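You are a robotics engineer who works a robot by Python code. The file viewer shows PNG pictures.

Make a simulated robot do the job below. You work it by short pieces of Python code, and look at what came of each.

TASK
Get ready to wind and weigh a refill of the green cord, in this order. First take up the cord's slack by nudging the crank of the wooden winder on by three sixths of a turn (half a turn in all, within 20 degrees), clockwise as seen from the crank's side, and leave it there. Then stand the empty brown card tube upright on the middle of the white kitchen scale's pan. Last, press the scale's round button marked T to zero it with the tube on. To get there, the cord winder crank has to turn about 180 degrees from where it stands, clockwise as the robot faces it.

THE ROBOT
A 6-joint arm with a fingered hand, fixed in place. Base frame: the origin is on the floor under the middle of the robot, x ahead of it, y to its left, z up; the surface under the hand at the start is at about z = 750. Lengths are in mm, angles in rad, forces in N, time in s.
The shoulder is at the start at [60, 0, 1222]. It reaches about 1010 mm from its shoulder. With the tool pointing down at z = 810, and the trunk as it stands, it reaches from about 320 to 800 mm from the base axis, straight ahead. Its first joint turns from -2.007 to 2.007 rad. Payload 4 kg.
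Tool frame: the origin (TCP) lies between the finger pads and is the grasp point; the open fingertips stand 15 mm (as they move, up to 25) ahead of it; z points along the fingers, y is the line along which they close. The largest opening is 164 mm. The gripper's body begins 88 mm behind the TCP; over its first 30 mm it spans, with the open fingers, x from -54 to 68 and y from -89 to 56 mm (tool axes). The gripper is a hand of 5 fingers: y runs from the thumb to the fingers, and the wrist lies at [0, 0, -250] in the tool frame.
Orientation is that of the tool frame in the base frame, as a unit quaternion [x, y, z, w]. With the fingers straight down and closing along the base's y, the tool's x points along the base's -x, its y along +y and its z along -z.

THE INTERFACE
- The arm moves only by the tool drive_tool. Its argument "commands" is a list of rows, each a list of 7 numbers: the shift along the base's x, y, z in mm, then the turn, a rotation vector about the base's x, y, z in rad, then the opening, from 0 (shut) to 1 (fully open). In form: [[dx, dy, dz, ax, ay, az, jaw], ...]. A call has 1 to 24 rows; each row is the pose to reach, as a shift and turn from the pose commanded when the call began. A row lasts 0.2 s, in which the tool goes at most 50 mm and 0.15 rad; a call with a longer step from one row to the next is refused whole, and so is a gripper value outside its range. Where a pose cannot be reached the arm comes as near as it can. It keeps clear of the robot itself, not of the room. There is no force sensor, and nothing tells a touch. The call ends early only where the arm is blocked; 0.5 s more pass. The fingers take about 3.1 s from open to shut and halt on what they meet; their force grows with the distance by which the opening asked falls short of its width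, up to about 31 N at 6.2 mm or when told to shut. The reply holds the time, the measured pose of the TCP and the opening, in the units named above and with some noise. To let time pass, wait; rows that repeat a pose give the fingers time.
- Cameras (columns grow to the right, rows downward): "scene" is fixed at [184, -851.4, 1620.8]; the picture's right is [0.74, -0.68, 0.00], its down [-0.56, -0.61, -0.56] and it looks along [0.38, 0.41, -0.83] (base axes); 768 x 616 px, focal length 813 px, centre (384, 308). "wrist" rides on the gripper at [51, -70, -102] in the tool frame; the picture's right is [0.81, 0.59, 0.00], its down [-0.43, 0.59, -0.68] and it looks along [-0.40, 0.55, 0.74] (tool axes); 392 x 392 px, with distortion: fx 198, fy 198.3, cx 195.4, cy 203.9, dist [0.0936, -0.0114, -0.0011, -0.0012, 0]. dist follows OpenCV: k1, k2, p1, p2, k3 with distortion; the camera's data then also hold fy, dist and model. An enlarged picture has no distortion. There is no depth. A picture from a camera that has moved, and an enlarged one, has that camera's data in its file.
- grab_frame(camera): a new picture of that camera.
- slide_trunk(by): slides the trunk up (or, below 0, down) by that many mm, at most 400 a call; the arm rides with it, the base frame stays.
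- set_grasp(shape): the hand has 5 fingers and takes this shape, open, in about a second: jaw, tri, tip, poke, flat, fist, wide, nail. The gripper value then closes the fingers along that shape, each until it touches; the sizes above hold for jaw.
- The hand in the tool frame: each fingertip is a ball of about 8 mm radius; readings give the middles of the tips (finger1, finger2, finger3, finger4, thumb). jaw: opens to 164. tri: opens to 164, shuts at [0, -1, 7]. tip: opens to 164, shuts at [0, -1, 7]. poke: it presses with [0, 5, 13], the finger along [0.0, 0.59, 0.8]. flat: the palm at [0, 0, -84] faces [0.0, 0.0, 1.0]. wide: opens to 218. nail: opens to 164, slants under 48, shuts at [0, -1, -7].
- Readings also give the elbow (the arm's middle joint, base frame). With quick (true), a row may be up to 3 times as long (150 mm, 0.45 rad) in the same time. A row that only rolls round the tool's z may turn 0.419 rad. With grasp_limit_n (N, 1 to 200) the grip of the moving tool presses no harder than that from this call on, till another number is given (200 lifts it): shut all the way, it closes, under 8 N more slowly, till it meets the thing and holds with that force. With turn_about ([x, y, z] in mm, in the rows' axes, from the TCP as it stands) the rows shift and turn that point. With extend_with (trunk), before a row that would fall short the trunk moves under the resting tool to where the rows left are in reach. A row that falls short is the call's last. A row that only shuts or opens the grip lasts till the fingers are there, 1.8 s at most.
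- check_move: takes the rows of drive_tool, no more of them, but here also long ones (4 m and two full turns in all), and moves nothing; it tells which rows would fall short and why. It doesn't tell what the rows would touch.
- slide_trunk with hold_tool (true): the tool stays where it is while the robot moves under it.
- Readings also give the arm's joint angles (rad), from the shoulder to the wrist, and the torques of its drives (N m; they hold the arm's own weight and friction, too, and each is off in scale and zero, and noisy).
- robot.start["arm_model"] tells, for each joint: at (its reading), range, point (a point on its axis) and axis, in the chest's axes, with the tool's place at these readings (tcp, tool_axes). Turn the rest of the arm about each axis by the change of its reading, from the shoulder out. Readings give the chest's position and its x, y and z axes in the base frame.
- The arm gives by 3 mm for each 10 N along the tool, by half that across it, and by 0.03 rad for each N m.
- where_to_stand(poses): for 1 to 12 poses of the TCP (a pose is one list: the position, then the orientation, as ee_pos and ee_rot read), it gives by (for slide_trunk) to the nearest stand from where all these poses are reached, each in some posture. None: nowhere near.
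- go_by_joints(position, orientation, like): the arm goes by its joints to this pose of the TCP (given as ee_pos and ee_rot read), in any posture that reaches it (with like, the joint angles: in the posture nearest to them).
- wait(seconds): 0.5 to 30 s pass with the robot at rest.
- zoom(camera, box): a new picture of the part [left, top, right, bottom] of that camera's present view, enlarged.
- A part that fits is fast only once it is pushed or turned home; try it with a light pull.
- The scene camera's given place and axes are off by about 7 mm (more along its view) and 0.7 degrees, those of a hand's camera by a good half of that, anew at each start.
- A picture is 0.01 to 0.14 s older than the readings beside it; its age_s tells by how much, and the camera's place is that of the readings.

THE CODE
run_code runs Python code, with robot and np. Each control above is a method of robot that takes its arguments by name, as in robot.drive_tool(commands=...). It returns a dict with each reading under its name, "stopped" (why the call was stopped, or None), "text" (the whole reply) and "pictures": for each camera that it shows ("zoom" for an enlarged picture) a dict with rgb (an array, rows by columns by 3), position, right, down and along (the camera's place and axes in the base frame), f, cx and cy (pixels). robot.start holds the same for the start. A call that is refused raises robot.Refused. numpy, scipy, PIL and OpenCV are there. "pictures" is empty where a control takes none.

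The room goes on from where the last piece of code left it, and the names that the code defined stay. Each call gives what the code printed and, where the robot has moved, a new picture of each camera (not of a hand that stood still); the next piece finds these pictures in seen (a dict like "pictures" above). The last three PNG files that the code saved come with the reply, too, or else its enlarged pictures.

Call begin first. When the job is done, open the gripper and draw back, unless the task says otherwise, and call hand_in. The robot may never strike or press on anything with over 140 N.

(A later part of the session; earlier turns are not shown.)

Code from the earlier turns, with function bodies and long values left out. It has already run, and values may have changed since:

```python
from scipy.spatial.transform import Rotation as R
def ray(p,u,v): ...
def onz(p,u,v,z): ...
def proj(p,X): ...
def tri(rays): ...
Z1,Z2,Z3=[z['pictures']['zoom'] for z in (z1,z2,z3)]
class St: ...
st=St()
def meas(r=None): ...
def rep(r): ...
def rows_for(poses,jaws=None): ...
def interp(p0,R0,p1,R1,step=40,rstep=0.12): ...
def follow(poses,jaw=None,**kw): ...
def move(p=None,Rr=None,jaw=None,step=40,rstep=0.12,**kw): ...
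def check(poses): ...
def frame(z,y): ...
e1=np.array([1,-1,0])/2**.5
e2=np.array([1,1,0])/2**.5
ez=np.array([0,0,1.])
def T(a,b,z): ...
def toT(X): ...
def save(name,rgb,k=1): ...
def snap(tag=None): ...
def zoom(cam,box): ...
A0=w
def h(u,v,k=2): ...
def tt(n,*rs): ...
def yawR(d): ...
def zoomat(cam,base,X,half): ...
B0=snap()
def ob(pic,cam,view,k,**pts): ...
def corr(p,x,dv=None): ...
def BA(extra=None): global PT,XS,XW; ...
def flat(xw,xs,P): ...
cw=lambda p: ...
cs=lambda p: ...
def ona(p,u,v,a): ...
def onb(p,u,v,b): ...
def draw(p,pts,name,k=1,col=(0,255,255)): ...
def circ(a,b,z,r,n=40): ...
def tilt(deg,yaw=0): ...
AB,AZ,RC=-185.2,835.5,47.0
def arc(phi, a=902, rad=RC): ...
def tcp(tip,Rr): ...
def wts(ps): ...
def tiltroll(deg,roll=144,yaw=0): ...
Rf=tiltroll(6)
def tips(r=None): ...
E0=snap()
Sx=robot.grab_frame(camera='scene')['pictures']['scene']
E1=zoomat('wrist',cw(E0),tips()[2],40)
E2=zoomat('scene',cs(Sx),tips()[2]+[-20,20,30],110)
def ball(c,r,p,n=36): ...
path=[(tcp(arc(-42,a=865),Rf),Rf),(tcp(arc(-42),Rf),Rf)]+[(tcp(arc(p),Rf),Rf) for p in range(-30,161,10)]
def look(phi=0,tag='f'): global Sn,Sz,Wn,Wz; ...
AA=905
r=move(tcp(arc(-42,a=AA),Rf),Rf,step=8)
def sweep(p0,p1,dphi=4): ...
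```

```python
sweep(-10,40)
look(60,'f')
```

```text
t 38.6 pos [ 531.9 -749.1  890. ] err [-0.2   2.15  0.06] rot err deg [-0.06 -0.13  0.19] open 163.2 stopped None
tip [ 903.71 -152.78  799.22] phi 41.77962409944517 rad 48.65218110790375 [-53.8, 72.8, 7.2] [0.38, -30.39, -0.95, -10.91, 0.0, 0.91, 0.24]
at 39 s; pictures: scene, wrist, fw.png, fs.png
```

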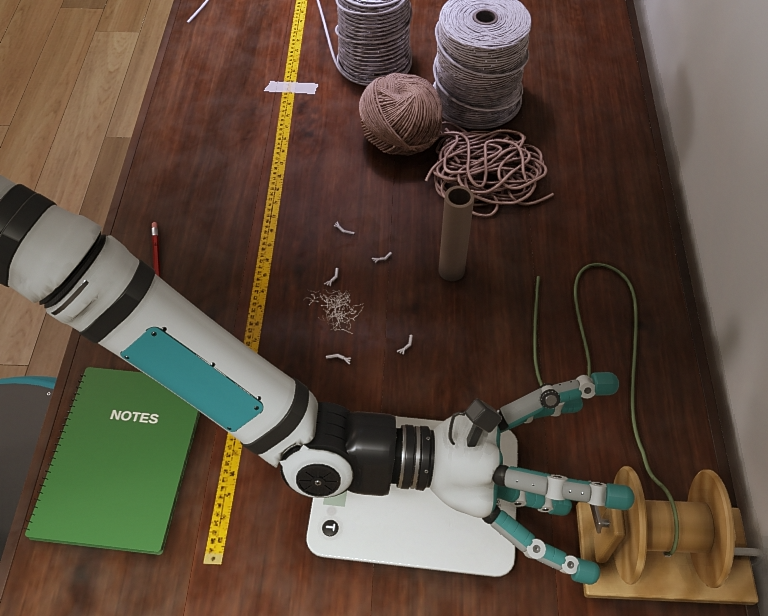

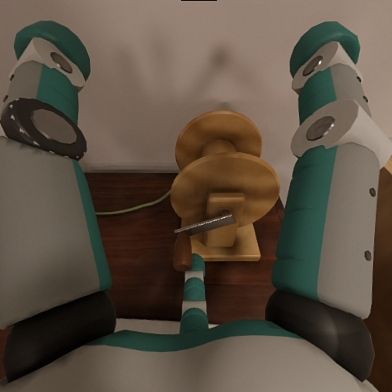

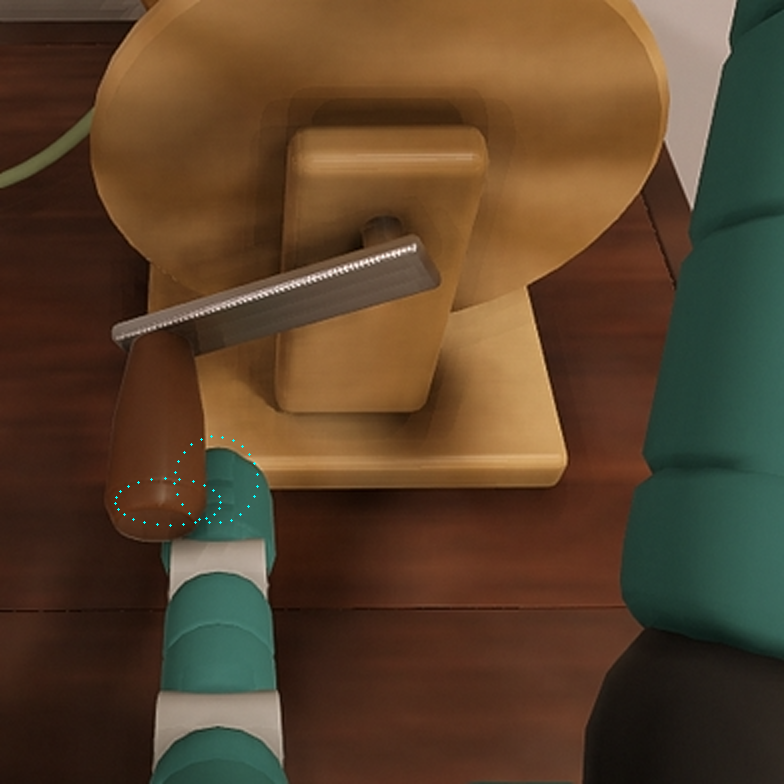

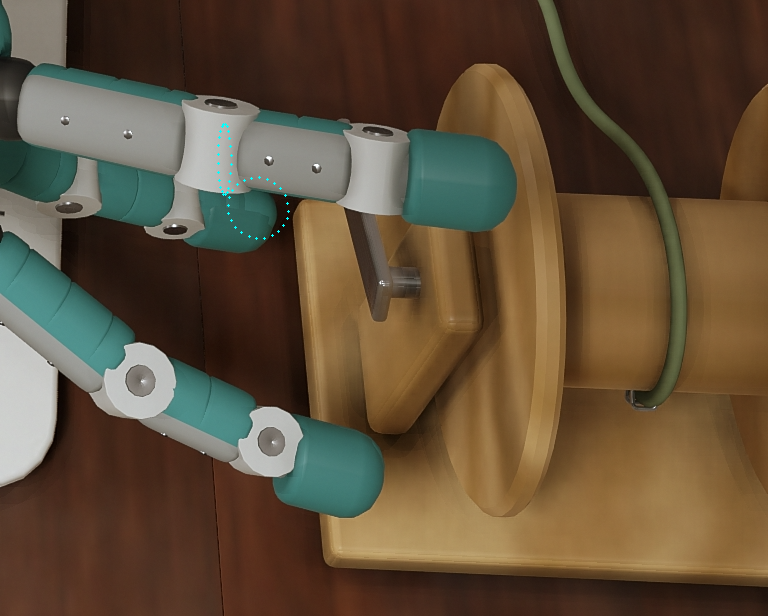

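```python
sweep(40,99)
look(120,'g')
sweep(99,88)
robot.wait(seconds=1)
look(120,'f')
```

```text
t 42.0 pos [ 542.6 -737.4  933.6] err [-0.97  2.39  0.3 ] rot err deg [-0.06 -0.2   0.13] open 163.1 stopped None
tip [ 901.97 -138.25  842.71] phi 98.7273421077216 rad 47.50042472110556 [-52.8, 73.8, 6.1] [0.46, -29.62, -1.0, -10.82, 0.17, 0.92, 0.2]
t 42.9 pos [ 542.9 -736.8  923. ] err [-1.06  2.6  -1.31] rot err deg [-0.11 -0.14  0.05] open 163.0 stopped None
tip [ 901.75 -137.74  832.11] phi 85.91236144433371 rad 47.57753383268164 [-52.8, 73.8, 6.1] [0.26, -29.32, -0.62, -10.85, 0.16, 0.93, 0.16]
at 44 s; pictures: scene, wrist, gs.png, fw.png, fs.png
```

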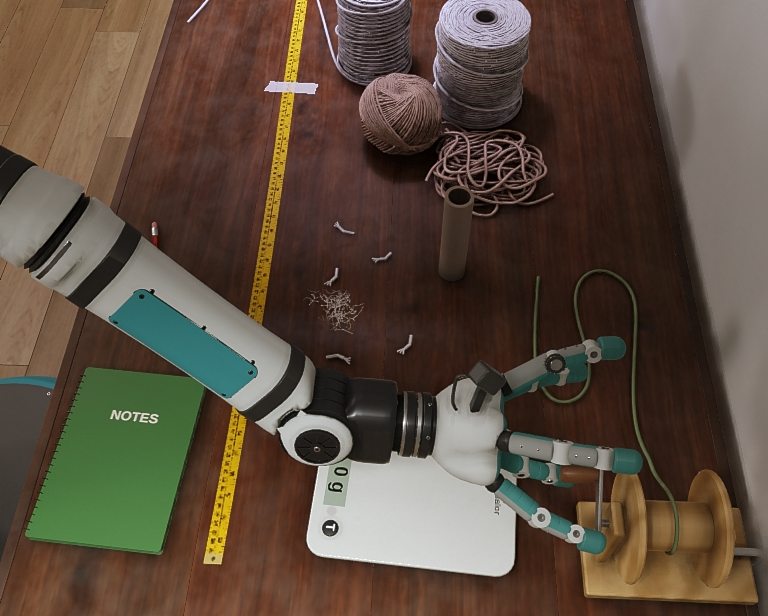

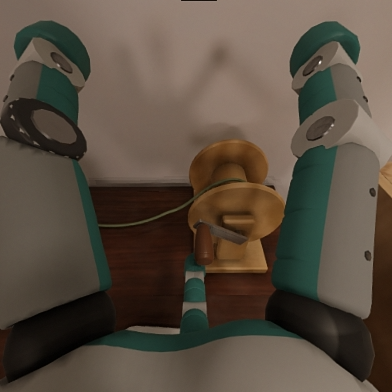

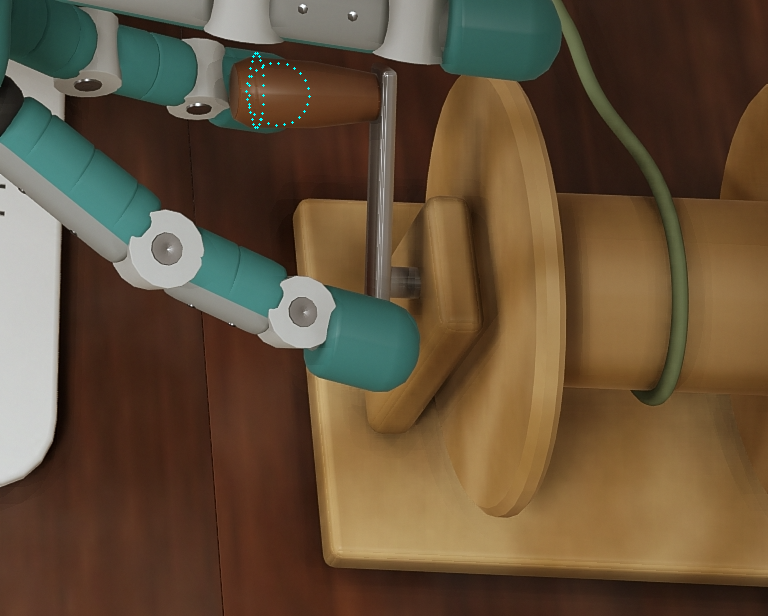

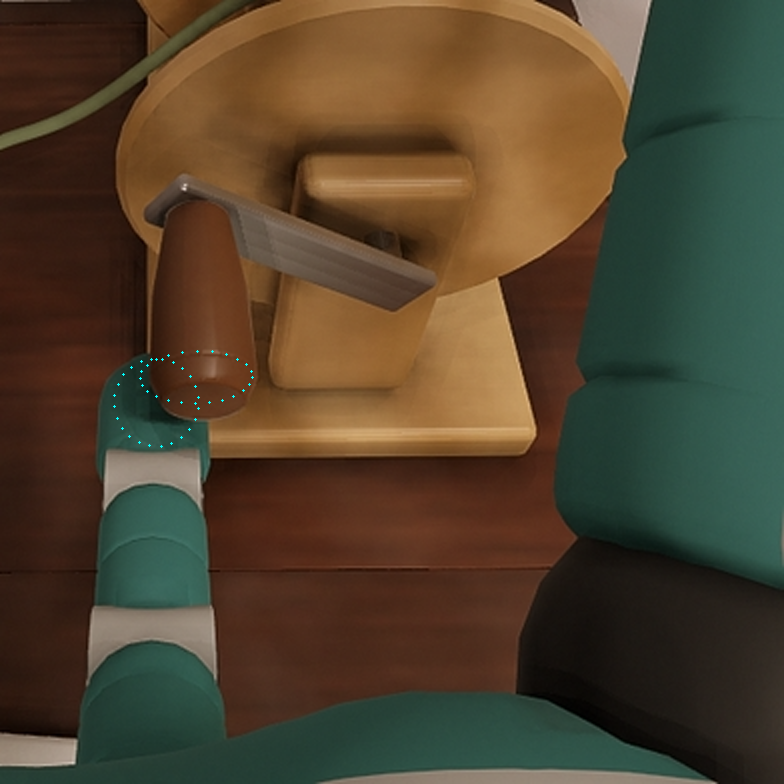

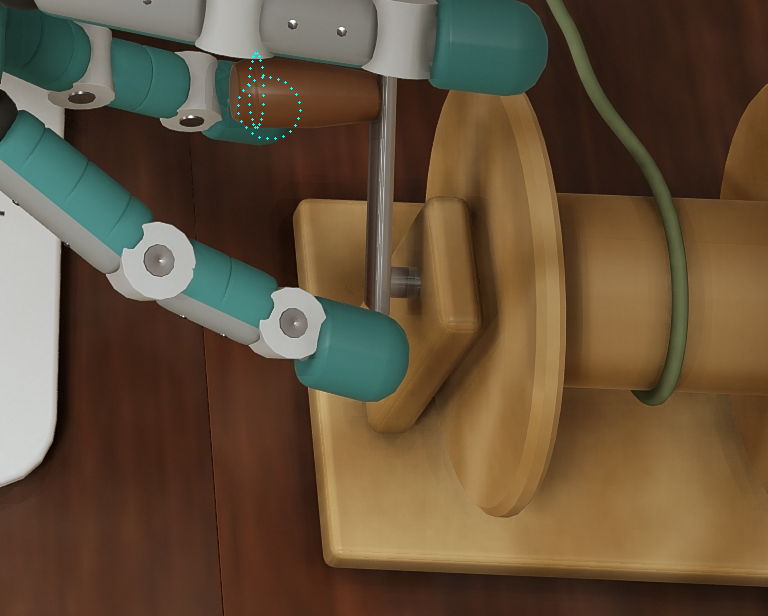

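```python
sweep(88,159)
look(180,'f')
```

```text
t 47.9 pos [ 522.2 -757.7  969.1] err [-0.45  3.   -0.73] rot err deg [-0.06 -0.2   0.13] open 162.6 stopped None
tip [ 902.1  -166.48  880.15] phi 157.253694501197 rad 48.412112888311974 [-52.1, 71.9, 6.1] [0.63, -29.29, -0.94, -11.23, 0.05, 0.7, 0.16]
at 48 s; pictures: scene, wrist, fw.png, fs.png
```

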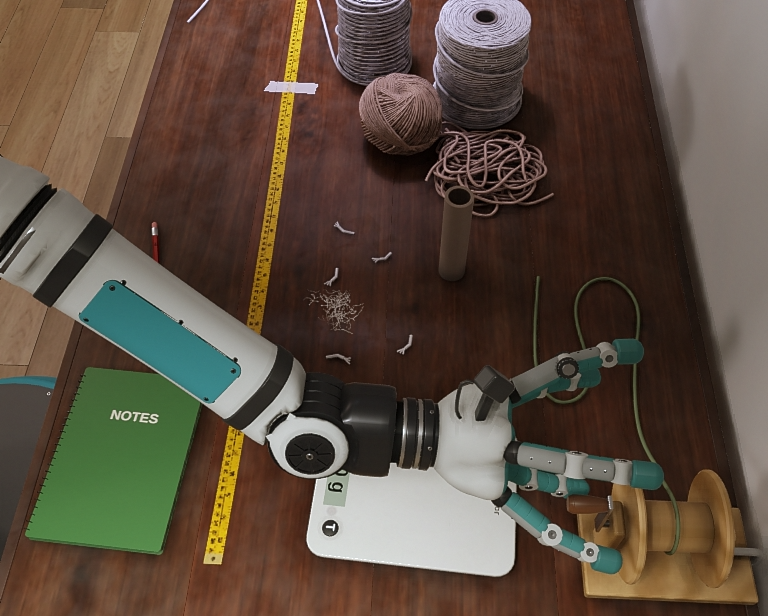

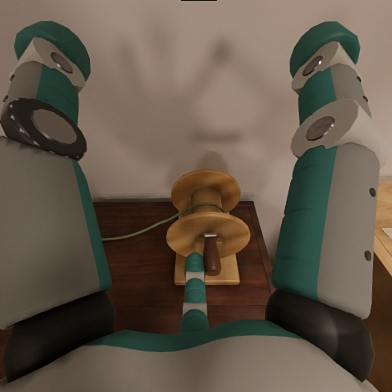

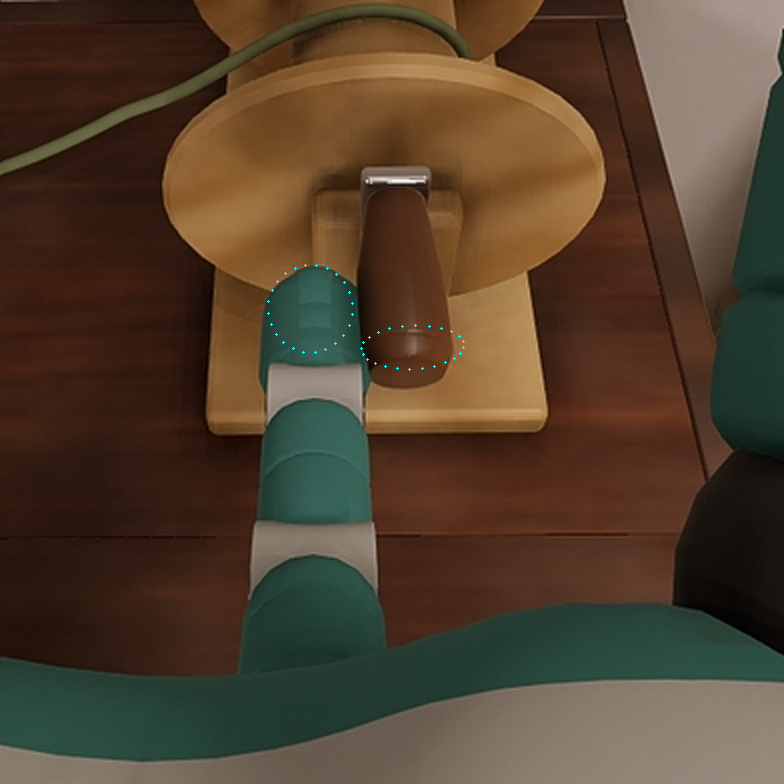

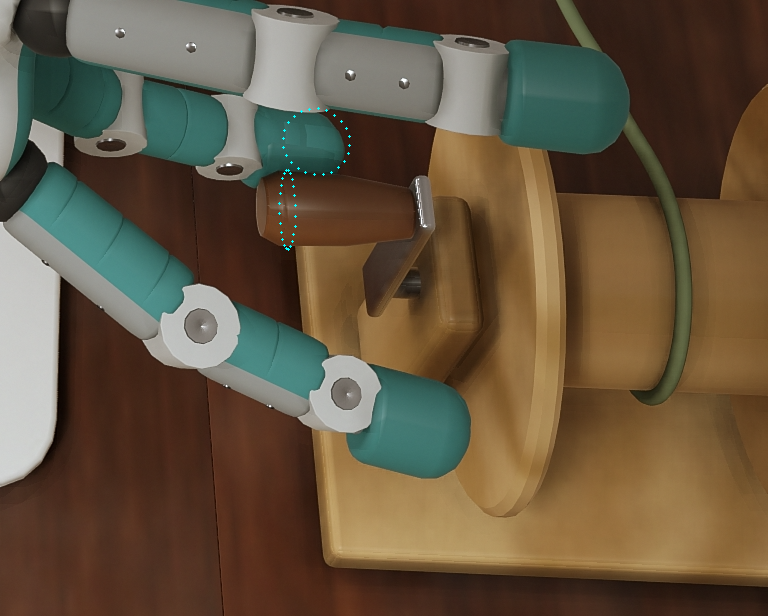

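```python
sweep(159,146)
r=move(st.p-40*e1,step=10)
r=move(st.p-80*e1+20*ez,step=30)
look(180,'f')
```

```text
t 49.0 pos [ 527.3 -752.   964.6] err [-2.03  2.03 -0.31] rot err deg [-0.04 -0.13 -0.  ] open 163.2 stopped None
tip [ 902.33 -158.89  874.21] phi 145.7936494392812 rad 46.800758215775815 [-52.9, 73.0, 7.0] [0.36, -29.28, -0.74, -11.23, 0.01, 0.77, 0.2]
t 50.1 pos [ 502.1 -721.6  963.8] err [ 1.06  4.14 -1.11] rot err deg [-0.04 -0.13 -0.  ] open 163.2 stopped None
t 51.3 pos [ 444.1 -667.8  984.6] err [-0.37  1.37 -0.31] rot err deg [-0.04 -0.13 -0.  ] open 163.2 stopped None
at 51 s; pictures: scene, wrist, fw.png, fs.png
```

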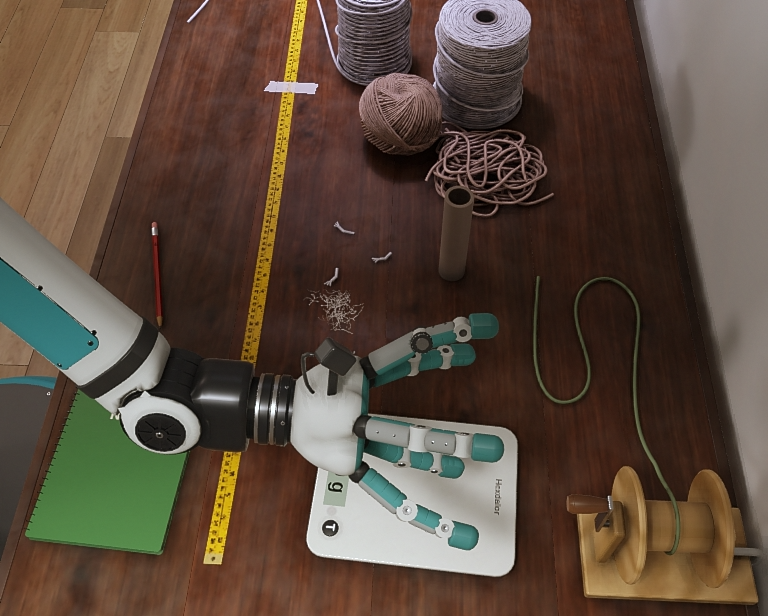

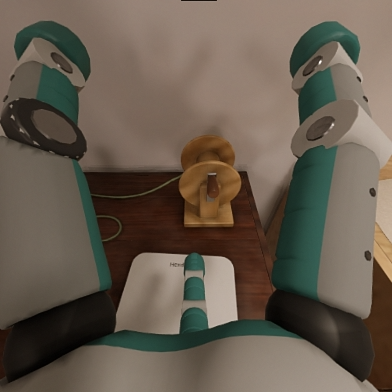

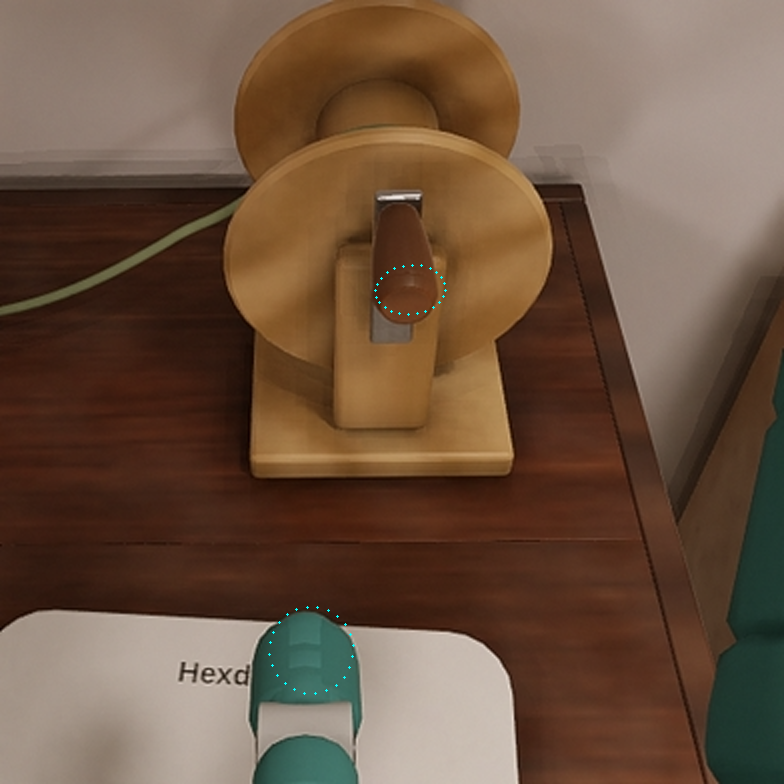

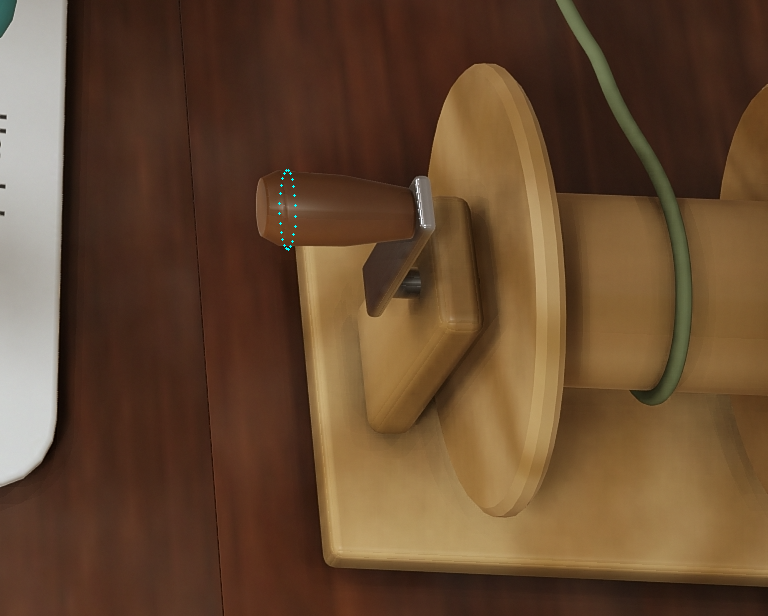

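```python
def Rg(az,tl=7,yaw=-99):
    return R.from_euler('z',az,degrees=True)*R.from_rotvec(-e2*np.radians(tl))*yawR(yaw)
print(toT(Rg(0).apply([0,0,1])))
p1=T(750,-150,985);R1=tiltroll(30,72)
p2=T(730,-100,985);R2=tiltroll(60,36)
ps=interp(st.p,st.R,p1,R1)+interp(p1,R1,p2,R2)
check(ps)
r=follow(ps);print(r['joint angles'])
r=robot.slide_trunk(by=170,hold_tool=True); rep(r);print(r['joint angles'])
ps=interp(st.p,st.R,T(730,120,980),Rg(10))
check(ps)
```

```text
[ 0.12 -0.   -0.99]
every row is in reach
fingertips at the last pose, as now bent (base frame): [[524.0, -544.0, 993.0], [503.0, -643.0, 1024.0], [404.0, -665.0, 993.0], [365.0, -580.0, 942.0], [440.0, -505.0, 944.0]]
t 55.3 pos [ 444.3 -583.5  985.9] err [-1.18  3.4   0.9 ] rot err deg [0.05 0.27 0.1 ] open 163.2 stopped None
[1.031, 0.452, 0.0, 1.513, 0.194, 0.679, 0.257]
t 58.5 pos [ 444.6 -584.5  985.1] err [-0.88  2.4   0.1 ] rot err deg [0.18 0.05 0.17] open 163.2 stopped None
[1.031, 0.67, 0.0, 1.628, 0.36, 0.356, 0.072]
every row is in reach
fingertips at the last pose, as now bent (base frame): [[572.0, -345.0, 964.0], [673.0, -375.0, 976.0], [675.0, -481.0, 984.0], [575.0, -516.0, 976.0], [512.0, -431.0, 965.0]]
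at 59 s; pictures: scene, wrist
```

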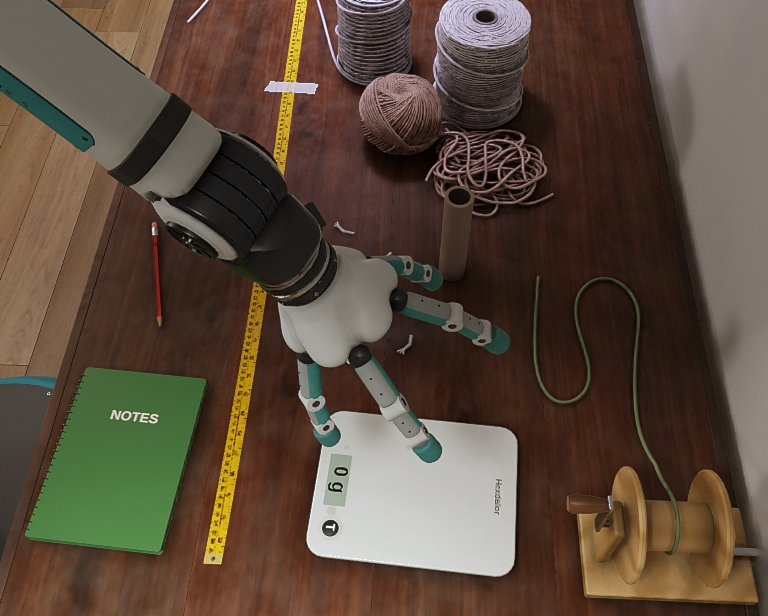

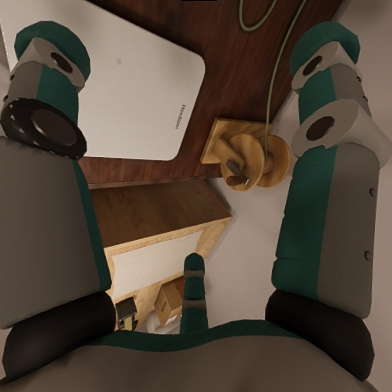

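```python
r=move(T(720,-20,990),Rg(0))
r=move(T(720,170,975),Rg(10)); print(r['joint angles'])
F0=snap(); F1=zoomat('wrist',cw(F0),T(786,183,840),60)
tube=lambda a,b,z,r=15.5,n=30:[T(a+r*np.cos(t),b+r*np.sin(t),z) for t in np.linspace(0,2*np.pi,n,endpoint=False)]
draw(cw(F1),tube(786.4,183.4,893.5)+tube(786.4,183.4,750),'f1.png',2)
draw(cs(Z3),tube(786.4,183.4,893.5)+tube(786.4,183.4,750),'f2.png',1)
```

```text
t 61.1 pos [ 493.7 -519.3  990.8] err [-1.27  3.96  0.8 ] rot err deg [0.25 0.04 0.07] open 163.2 stopped None
t 62.6 pos [ 628.4 -384.4  976.9] err [-0.93  4.51  1.9 ] rot err deg [0.08 0.43 0.21] open 163.2 stopped None
[0.595, 0.836, 0.0, 1.272, -0.005, 0.915, -0.613]
at 63 s; pictures: scene, wrist, f1.png, f2.png
```

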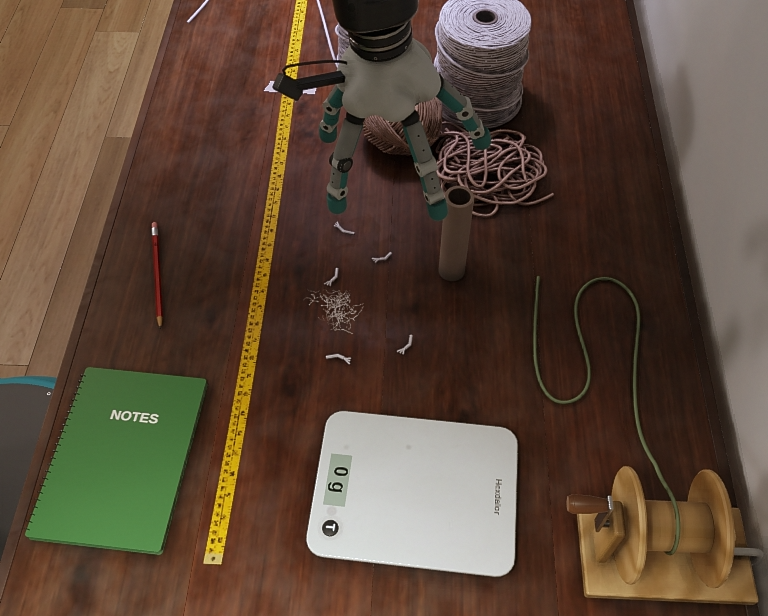

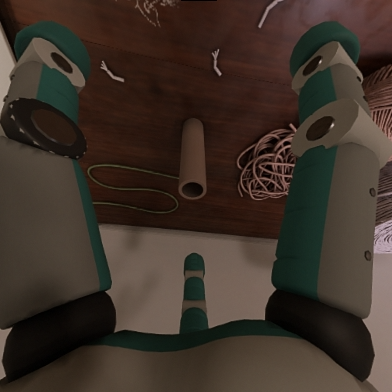

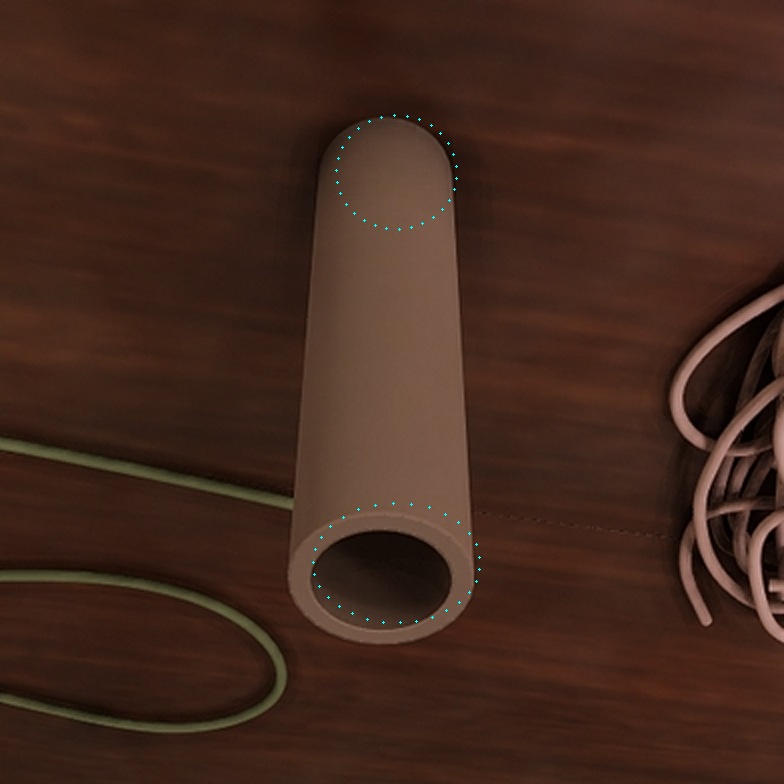

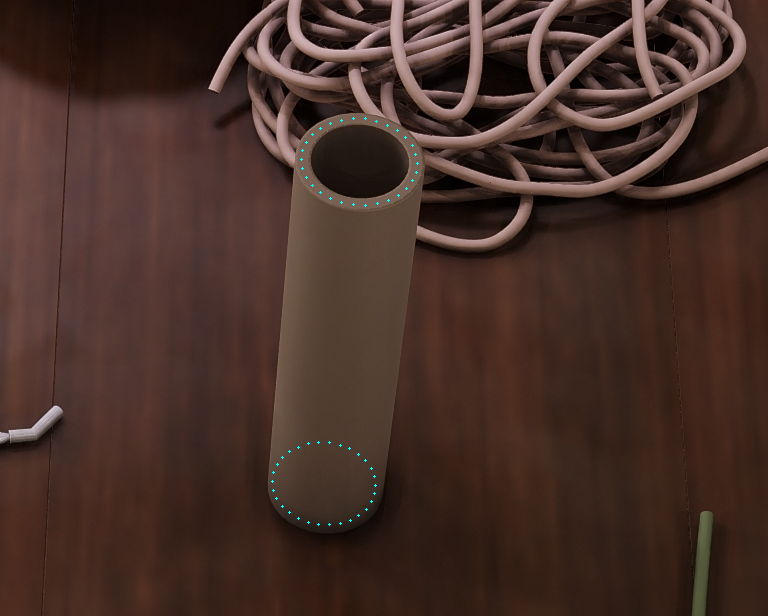

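```python
ob(F1,'w','F',2,tubetop=(381,578))
sol,res=BA(flat)
print(toT(onz(cw(F1),*h(386,180),750)), toT(onz(cs(Z3),325,486,750)))
TB=PT['tubetop'].copy()
st.p,_=meas()
Rt=Rg(10.5,7)
check([(TB+[0,0,40],Rt),(TB+[0,0,-28],Rt),(TB+[0,0,60],Rt)])
r=move(TB+[0,0,45],Rt,jaw=0.55,step=20)
r=follow([(st.p,st.R)]*4)
print(r['text'])
G0=snap(); G1=zoomat('wrist',cw(G0),TB-[0,0,40],80)
a,b,z=toT(TB)
draw(cw(G1),tube(a,b,z,17.3)+tube(a,b,750,17.3),'f1.png',2)
```

```text
cost 11.091864511806811 wrist [ 0.92 -0.34 -2.77] [-0.02 -0.11  0.68] sd [0.99 2.39 2.54] [0.14 0.16 0.19]
scene [-1.29  0.33  8.27] [ 0.34 -0.28  0.02]
T [ 657.15 -178.98  769.46] [0.57 0.51 3.67]
armtop [ 924.15 -185.79  843.93] [1.13 1.07 3.71]
cordend [901.04 174.65 752.96] [2.77 1.76 4.36]
knob [ 887.15 -185.57  789.73] [0.97 0.96 3.76]
l1 [ 647.2  -153.23  769.44] [0.57 0.52 3.65]
l2 [651.51 -93.96 769.49] [0.57 0.58 3.66]
l3 [675.13 -95.48 769.41] [0.55 0.55 3.66]
l4 [ 670.88 -154.95  769.42] [0.55 0.51 3.66]
pinkend [929.99 319.8  754.73] [4.18 2.51 4.55]
post [ 940.21 -185.98  853.54] [1.17 1.09 3.7 ]
spot [737.56 -82.62 769.42] [0.57 0.58 3.66]
tapehole [ 534.07 -210.22  751.67] [1.08 1.56 4.93]
tubetop [787.23 180.72 896.67] [1.22 1.07 3.53]
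[789.13 181.24 750.  ] [787.59 182.38 750.  ]
every row is in reach
fingertips at the last pose, as now bent (base frame): [[656.0, -348.0, 939.0], [757.0, -377.0, 951.0], [759.0, -482.0, 959.0], [660.0, -518.0, 951.0], [596.0, -434.0, 940.0]]
t 63.9 pos [ 684.9 -431.1  938.7] err [ 0.46 -2.24 -2.97] rot err deg [ 0.16  0.35 -0.29] open 110.4 stopped None
t 64.9 pos [ 685.  -431.2  938.6] err [ 0.56 -2.34 -3.07] rot err deg [-0.    0.19 -0.29] open 90.2 stopped None
t: 64.9
ee_pos: [685.0, -431.2, 938.6]
ee_rot: [0.698, 0.713, 0.009, 0.059]
opening: 90.2
shape: jaw
fingertips: [[50.2, -17.0, 7.0], [31.5, 42.4, 6.5], [-30.5, 43.5, 7.0], [-50.3, -15.6, 7.3], [0.1, -53.4, 5.7]]
joint angles: [0.604, 1.147, 0.0, 0.798, -0.003, 1.079, -0.623]
joint torques: [0.37, -31.45, -0.63, -10.79, -0.32, -0.12, 0.17]
elbow: [334.8, -191.6, 1302.9]
joints allow a turn about the tool's z of: [3.491, -2.269]
trunk travel left (down, up): [-720.0, 270.0]
chest position: [2.4, -2.4, 1191.3]
chest axes: [[1.0, 0.0, -0.002], [0.0, 1.0, 0.0008], [0.002, -0.0008, 1.0]]
at 65 s; pictures: scene, wrist, f1.png
```

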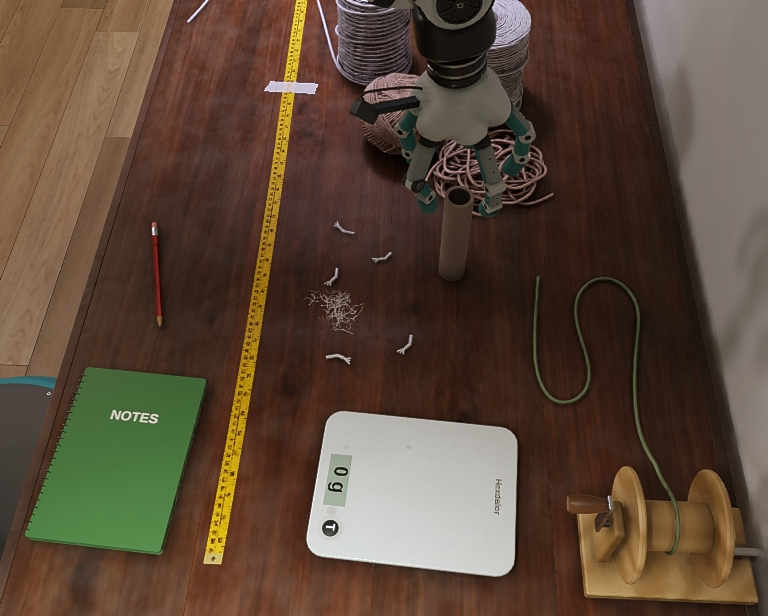

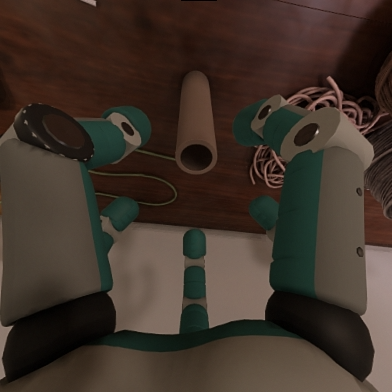

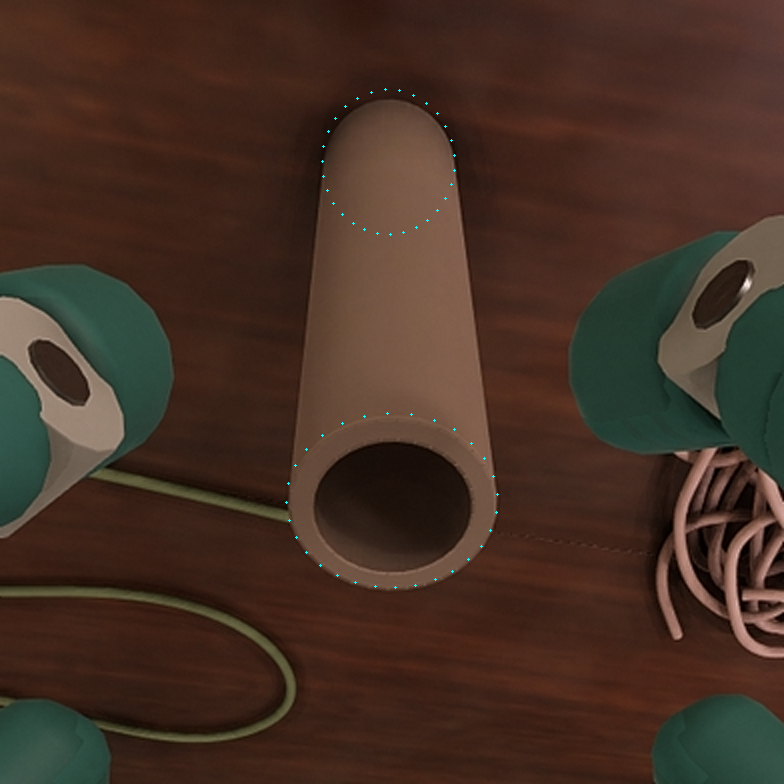

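```python
def goto(p,Rr=None,step=15,tol=0.9,n=2,**kw):
    # move, then trim by the measured error
    p=np.array(p,float)
    off=st.p-meas()[0]
    r=move(p+off,Rr,step=step,**kw)
    for i in range(n):
        e=p-meas()[0]
        if np.linalg.norm(e)<tol: break
        r=move(st.p+e,step=step)
    print('at',toT(meas()[0]),'want',toT(p)); return r
TBc=TB+0.5*e1
G=TBc-25*ez-Rt.apply([0,0,7])
r=goto(G,Rt,step=12)
r=move(jaw=0.3); r=follow([(st.p,st.R)]*2)
print(r['fingertips'],r['joint angles'])
print([round(float(np.linalg.norm((t-TBc)[:2])),1) for t in tips()])
G0=snap(); G1=zoomat('wrist',cw(G0),TB-[0,0,30],100)
draw(cw(G1),tube(a,b,z,17.3)+tube(a,b,752,17.3),'f1.png',2)
Sz=zoom('scene',[360,120,560,300]);draw(cs(Sz),tube(a,b,z,17.3)+tube(a,b,752,17.3),'f2.png',1)
```

```text
t 66.6 pos [ 683.7 -428.7  879. ] err [ 0.16 -2.3  -2.69] rot err deg [-0.    0.19 -0.29] open 90.2 stopped None
at [786.59 180.31 879.  ] want [786.89 180.57 878.62]
t 68.3 pos [ 683.8 -428.6  879.1] err [ 0.26 -2.2  -2.59] rot err deg [-0.    0.19 -0.29] open 49.4 stopped None
t 68.8 pos [ 683.8 -428.6  879.1] err [ 0.26 -2.2  -2.59] rot err deg [-0.    0.19 -0.29] open 46.9 stopped None
[[31.0, -9.7, 7.4], [18.6, 25.5, 7.3], [-19.8, 25.9, 6.9], [-30.9, -10.5, 7.0], [-0.2, -32.2, 6.9]] [0.602, 1.227, 0.0, 0.801, -0.003, 0.993, -0.621]
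[32.5, 31.4, 32.0, 32.6, 32.4]
at 69 s; pictures: scene, wrist, f1.png, f2.png
```

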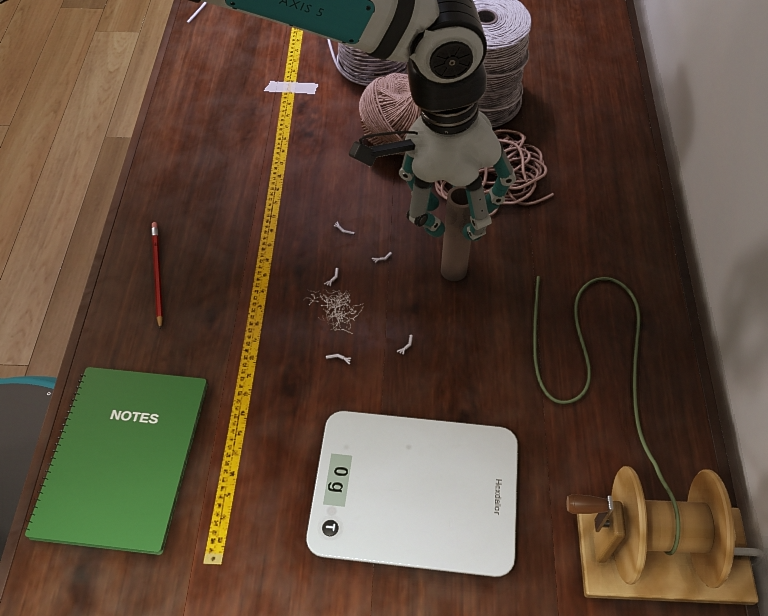

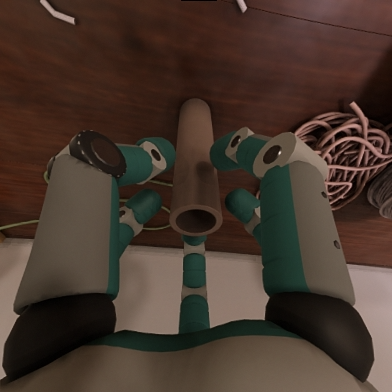

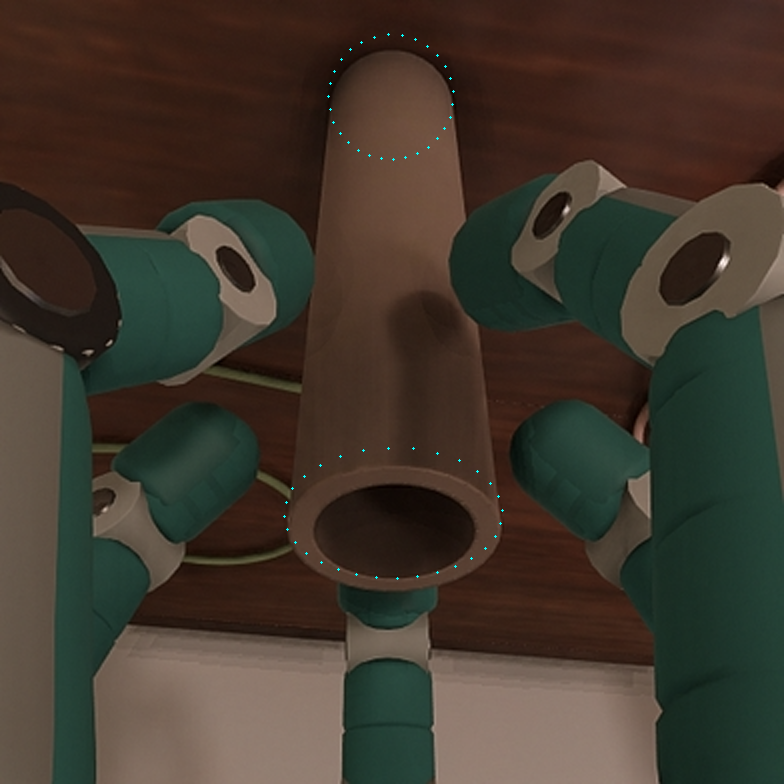

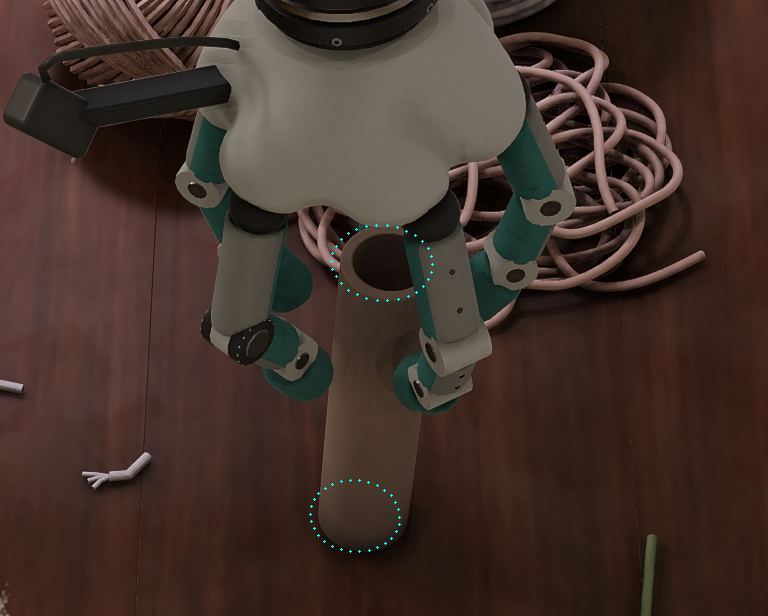

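```python
Z3b=zoom('scene',[390,160,540,300])
print('top from wrist',toT(onz(cw(G1),*h(394,528),TB[2])),'bottom',toT(onz(cw(G1),*h(392,112),752)))
im=np.concatenate([Z3['rgb'][380:580,200:450],Z3b['rgb'][380:580,200:450]],1)
save('cmp.png',np.clip(im*1.6,0,255),2)
print(robot.grab_frame(camera='wrist')['text'])
```

```text
top from wrist [789.46 181.26 896.67] bottom [790.4  181.66 752.  ]
taken
at 69 s; pictures: cmp.png
```

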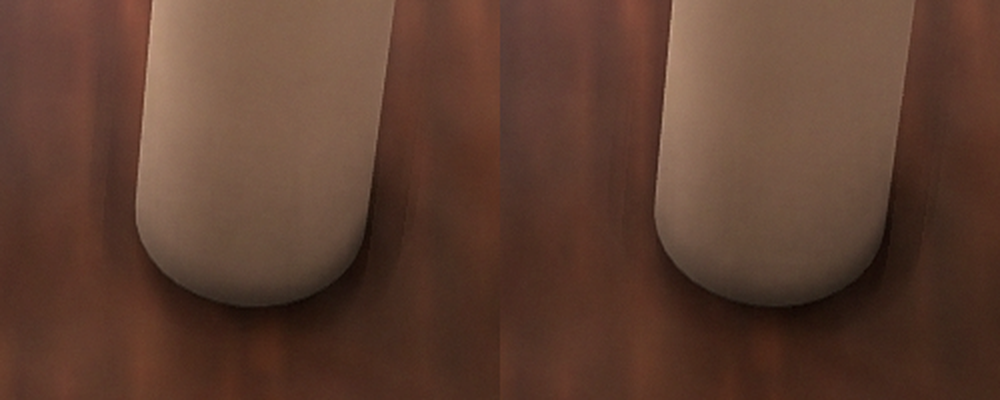

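```python
TBc=T(789.6,181.2,TB[2])
G=TBc-25*ez-Rt.apply([0,0,7])
r=goto(G,Rt,step=5,tol=1.2,n=1)
r=move(jaw=0.0,grasp_limit_n=6)
r=follow([(st.p,st.R)]*4)
print(r['text'])
G0=snap(); G1=zoomat('wrist',cw(G0),TB-[0,0,30],100)
a,b,z=toT(TBc)
draw(cw(G1),tube(a,b,z,17.3)+tube(a,b,752,17.3),'f1.png',2)
Sz=zoom('scene',[360,120,560,300]);draw(cs(Sz),tube(a,b,z,17.3)+tube(a,b,752,17.3),'f2.png',1)
```

```text
t 69.5 pos [ 684.8 -431.7  879.7] err [-0.7  -4.18 -1.51] rot err deg [-0.    0.19 -0.29] open 47.0 stopped None
t 69.9 pos [ 686.7 -426.9  879.1] err [ 0.25 -1.36 -1.03] rot err deg [-0.    0.19 -0.29] open 47.0 stopped None
at [787.43 183.71 879.1 ] want [788.76 181.04 878.62]
t 71.3 pos [ 686.5 -427.1  878.9] err [ 0.05 -1.56 -1.23] rot err deg [-0.    0.19 -0.29] open 26.8 stopped None
t 72.2 pos [ 686.6 -427.1  879.1] err [ 0.15 -1.56 -1.03] rot err deg [-0.    0.19 -0.29] open 26.5 stopped None
t: 72.2
ee_pos: [686.6, -427.1, 879.1]
ee_rot: [0.698, 0.713, 0.009, 0.059]
opening: 26.5
shape: jaw
fingertips: [[20.1, -6.3, 7.0], [13.3, 18.3, 7.1], [-14.3, 19.3, 7.5], [-21.2, -6.6, 7.2], [-0.4, -21.1, 7.2]]
joint angles: [0.599, 1.237, 0.0, 0.782, -0.003, 1.002, -0.618]
joint torques: [0.44, -31.9, -0.78, -10.81, -0.31, -0.16, 0.14]
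elbow: [346.5, -195.7, 1269.6]
joints allow a turn about the tool's z of: [3.491, -2.269]
trunk travel left (down, up): [-720.0, 270.0]
chest position: [2.5, -2.4, 1191.3]
chest axes: [[1.0, 0.0, -0.0021], [0.0, 1.0, 0.0009], [0.0021, -0.0009, 1.0]]
at 72 s; pictures: scene, wrist, f1.png, f2.png
```

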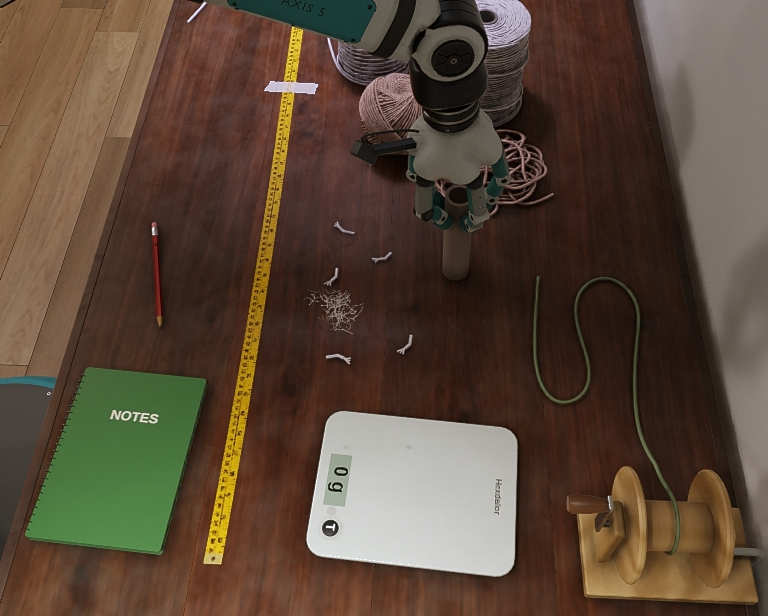

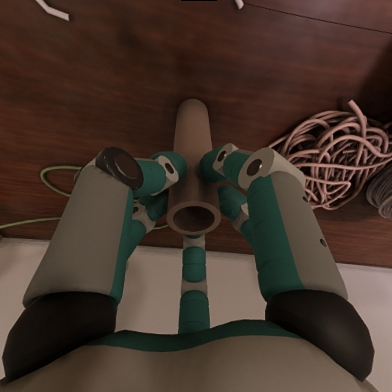

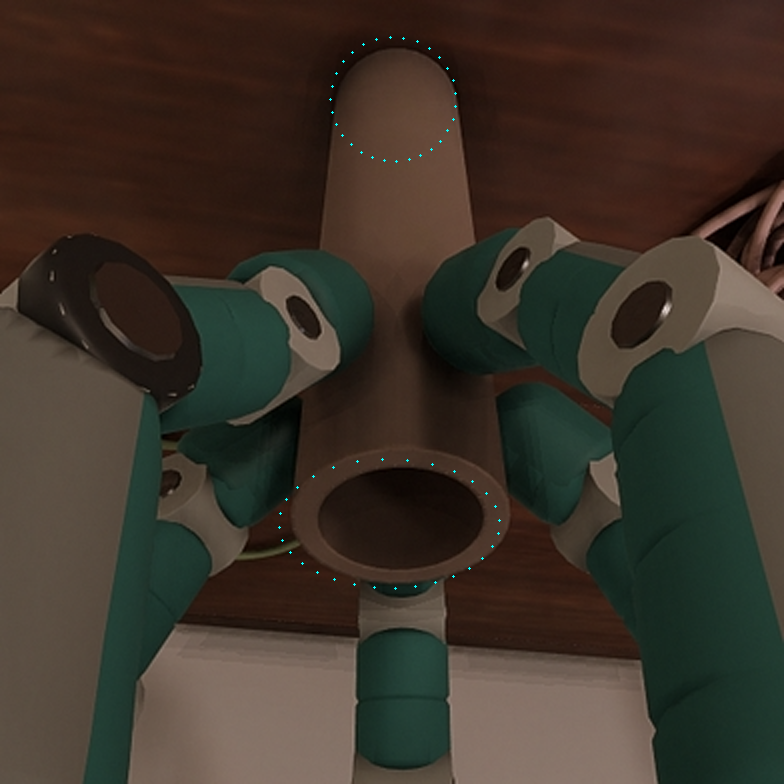

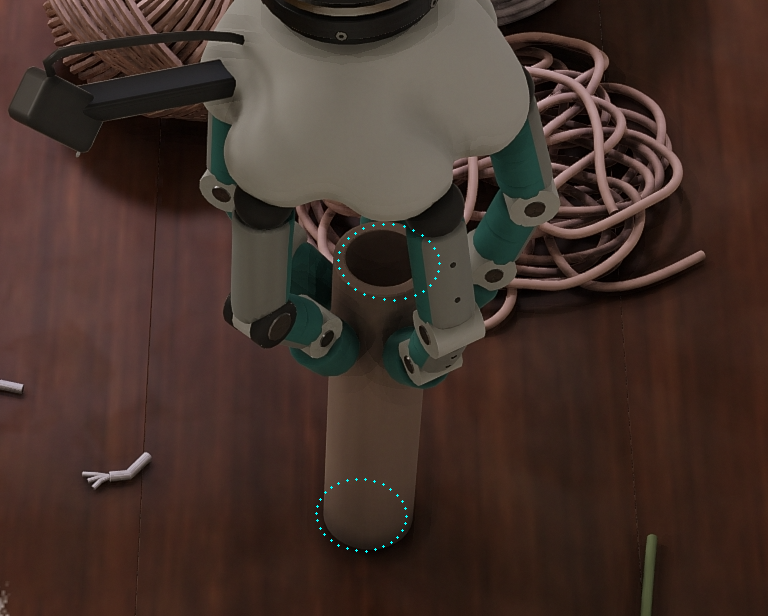

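```python
Pg,Rgm=meas()
r=move(st.p+[0,0,16],step=8)
r=move(st.p+[0,0,44],step=15)
print(r['fingertips'],r['joint angles'])
H0=snap(); H1=zoomat('wrist',cw(H0),meas()[0]-[0,0,15],100)
dp=toT(meas()[0]-Pg)
draw(cw(H1),tube(a+dp[0],b+dp[1],z+dp[2],17.3)+tube(a+dp[0],b+dp[1],752+dp[2],17.3),'f1.png',2)
Sz=zoom('scene',[360,100,560,280]);draw(cs(Sz),tube(a+dp[0],b+dp[1],z+dp[2],17.3)+tube(a+dp[0],b+dp[1],752+dp[2],17.3),'f2.png',1)
```

```text
t 73.1 pos [ 686.6 -428.4  894.3] err [ 0.15 -2.86 -1.83] rot err deg [-0.    0.19 -0.29] open 26.5 stopped None
t 74.0 pos [ 686.3 -427.2  939.1] err [-0.15 -1.66 -1.03] rot err deg [-0.    0.19 -0.29] open 26.5 stopped None
[[20.1, -6.3, 7.0], [13.3, 18.3, 7.1], [-14.3, 19.3, 7.5], [-21.2, -6.6, 7.2], [-0.4, -21.1, 7.2]] [0.599, 1.143, 0.0, 0.805, -0.003, 1.073, -0.618]
at 74 s; pictures: scene, wrist, f1.png, f2.png
```

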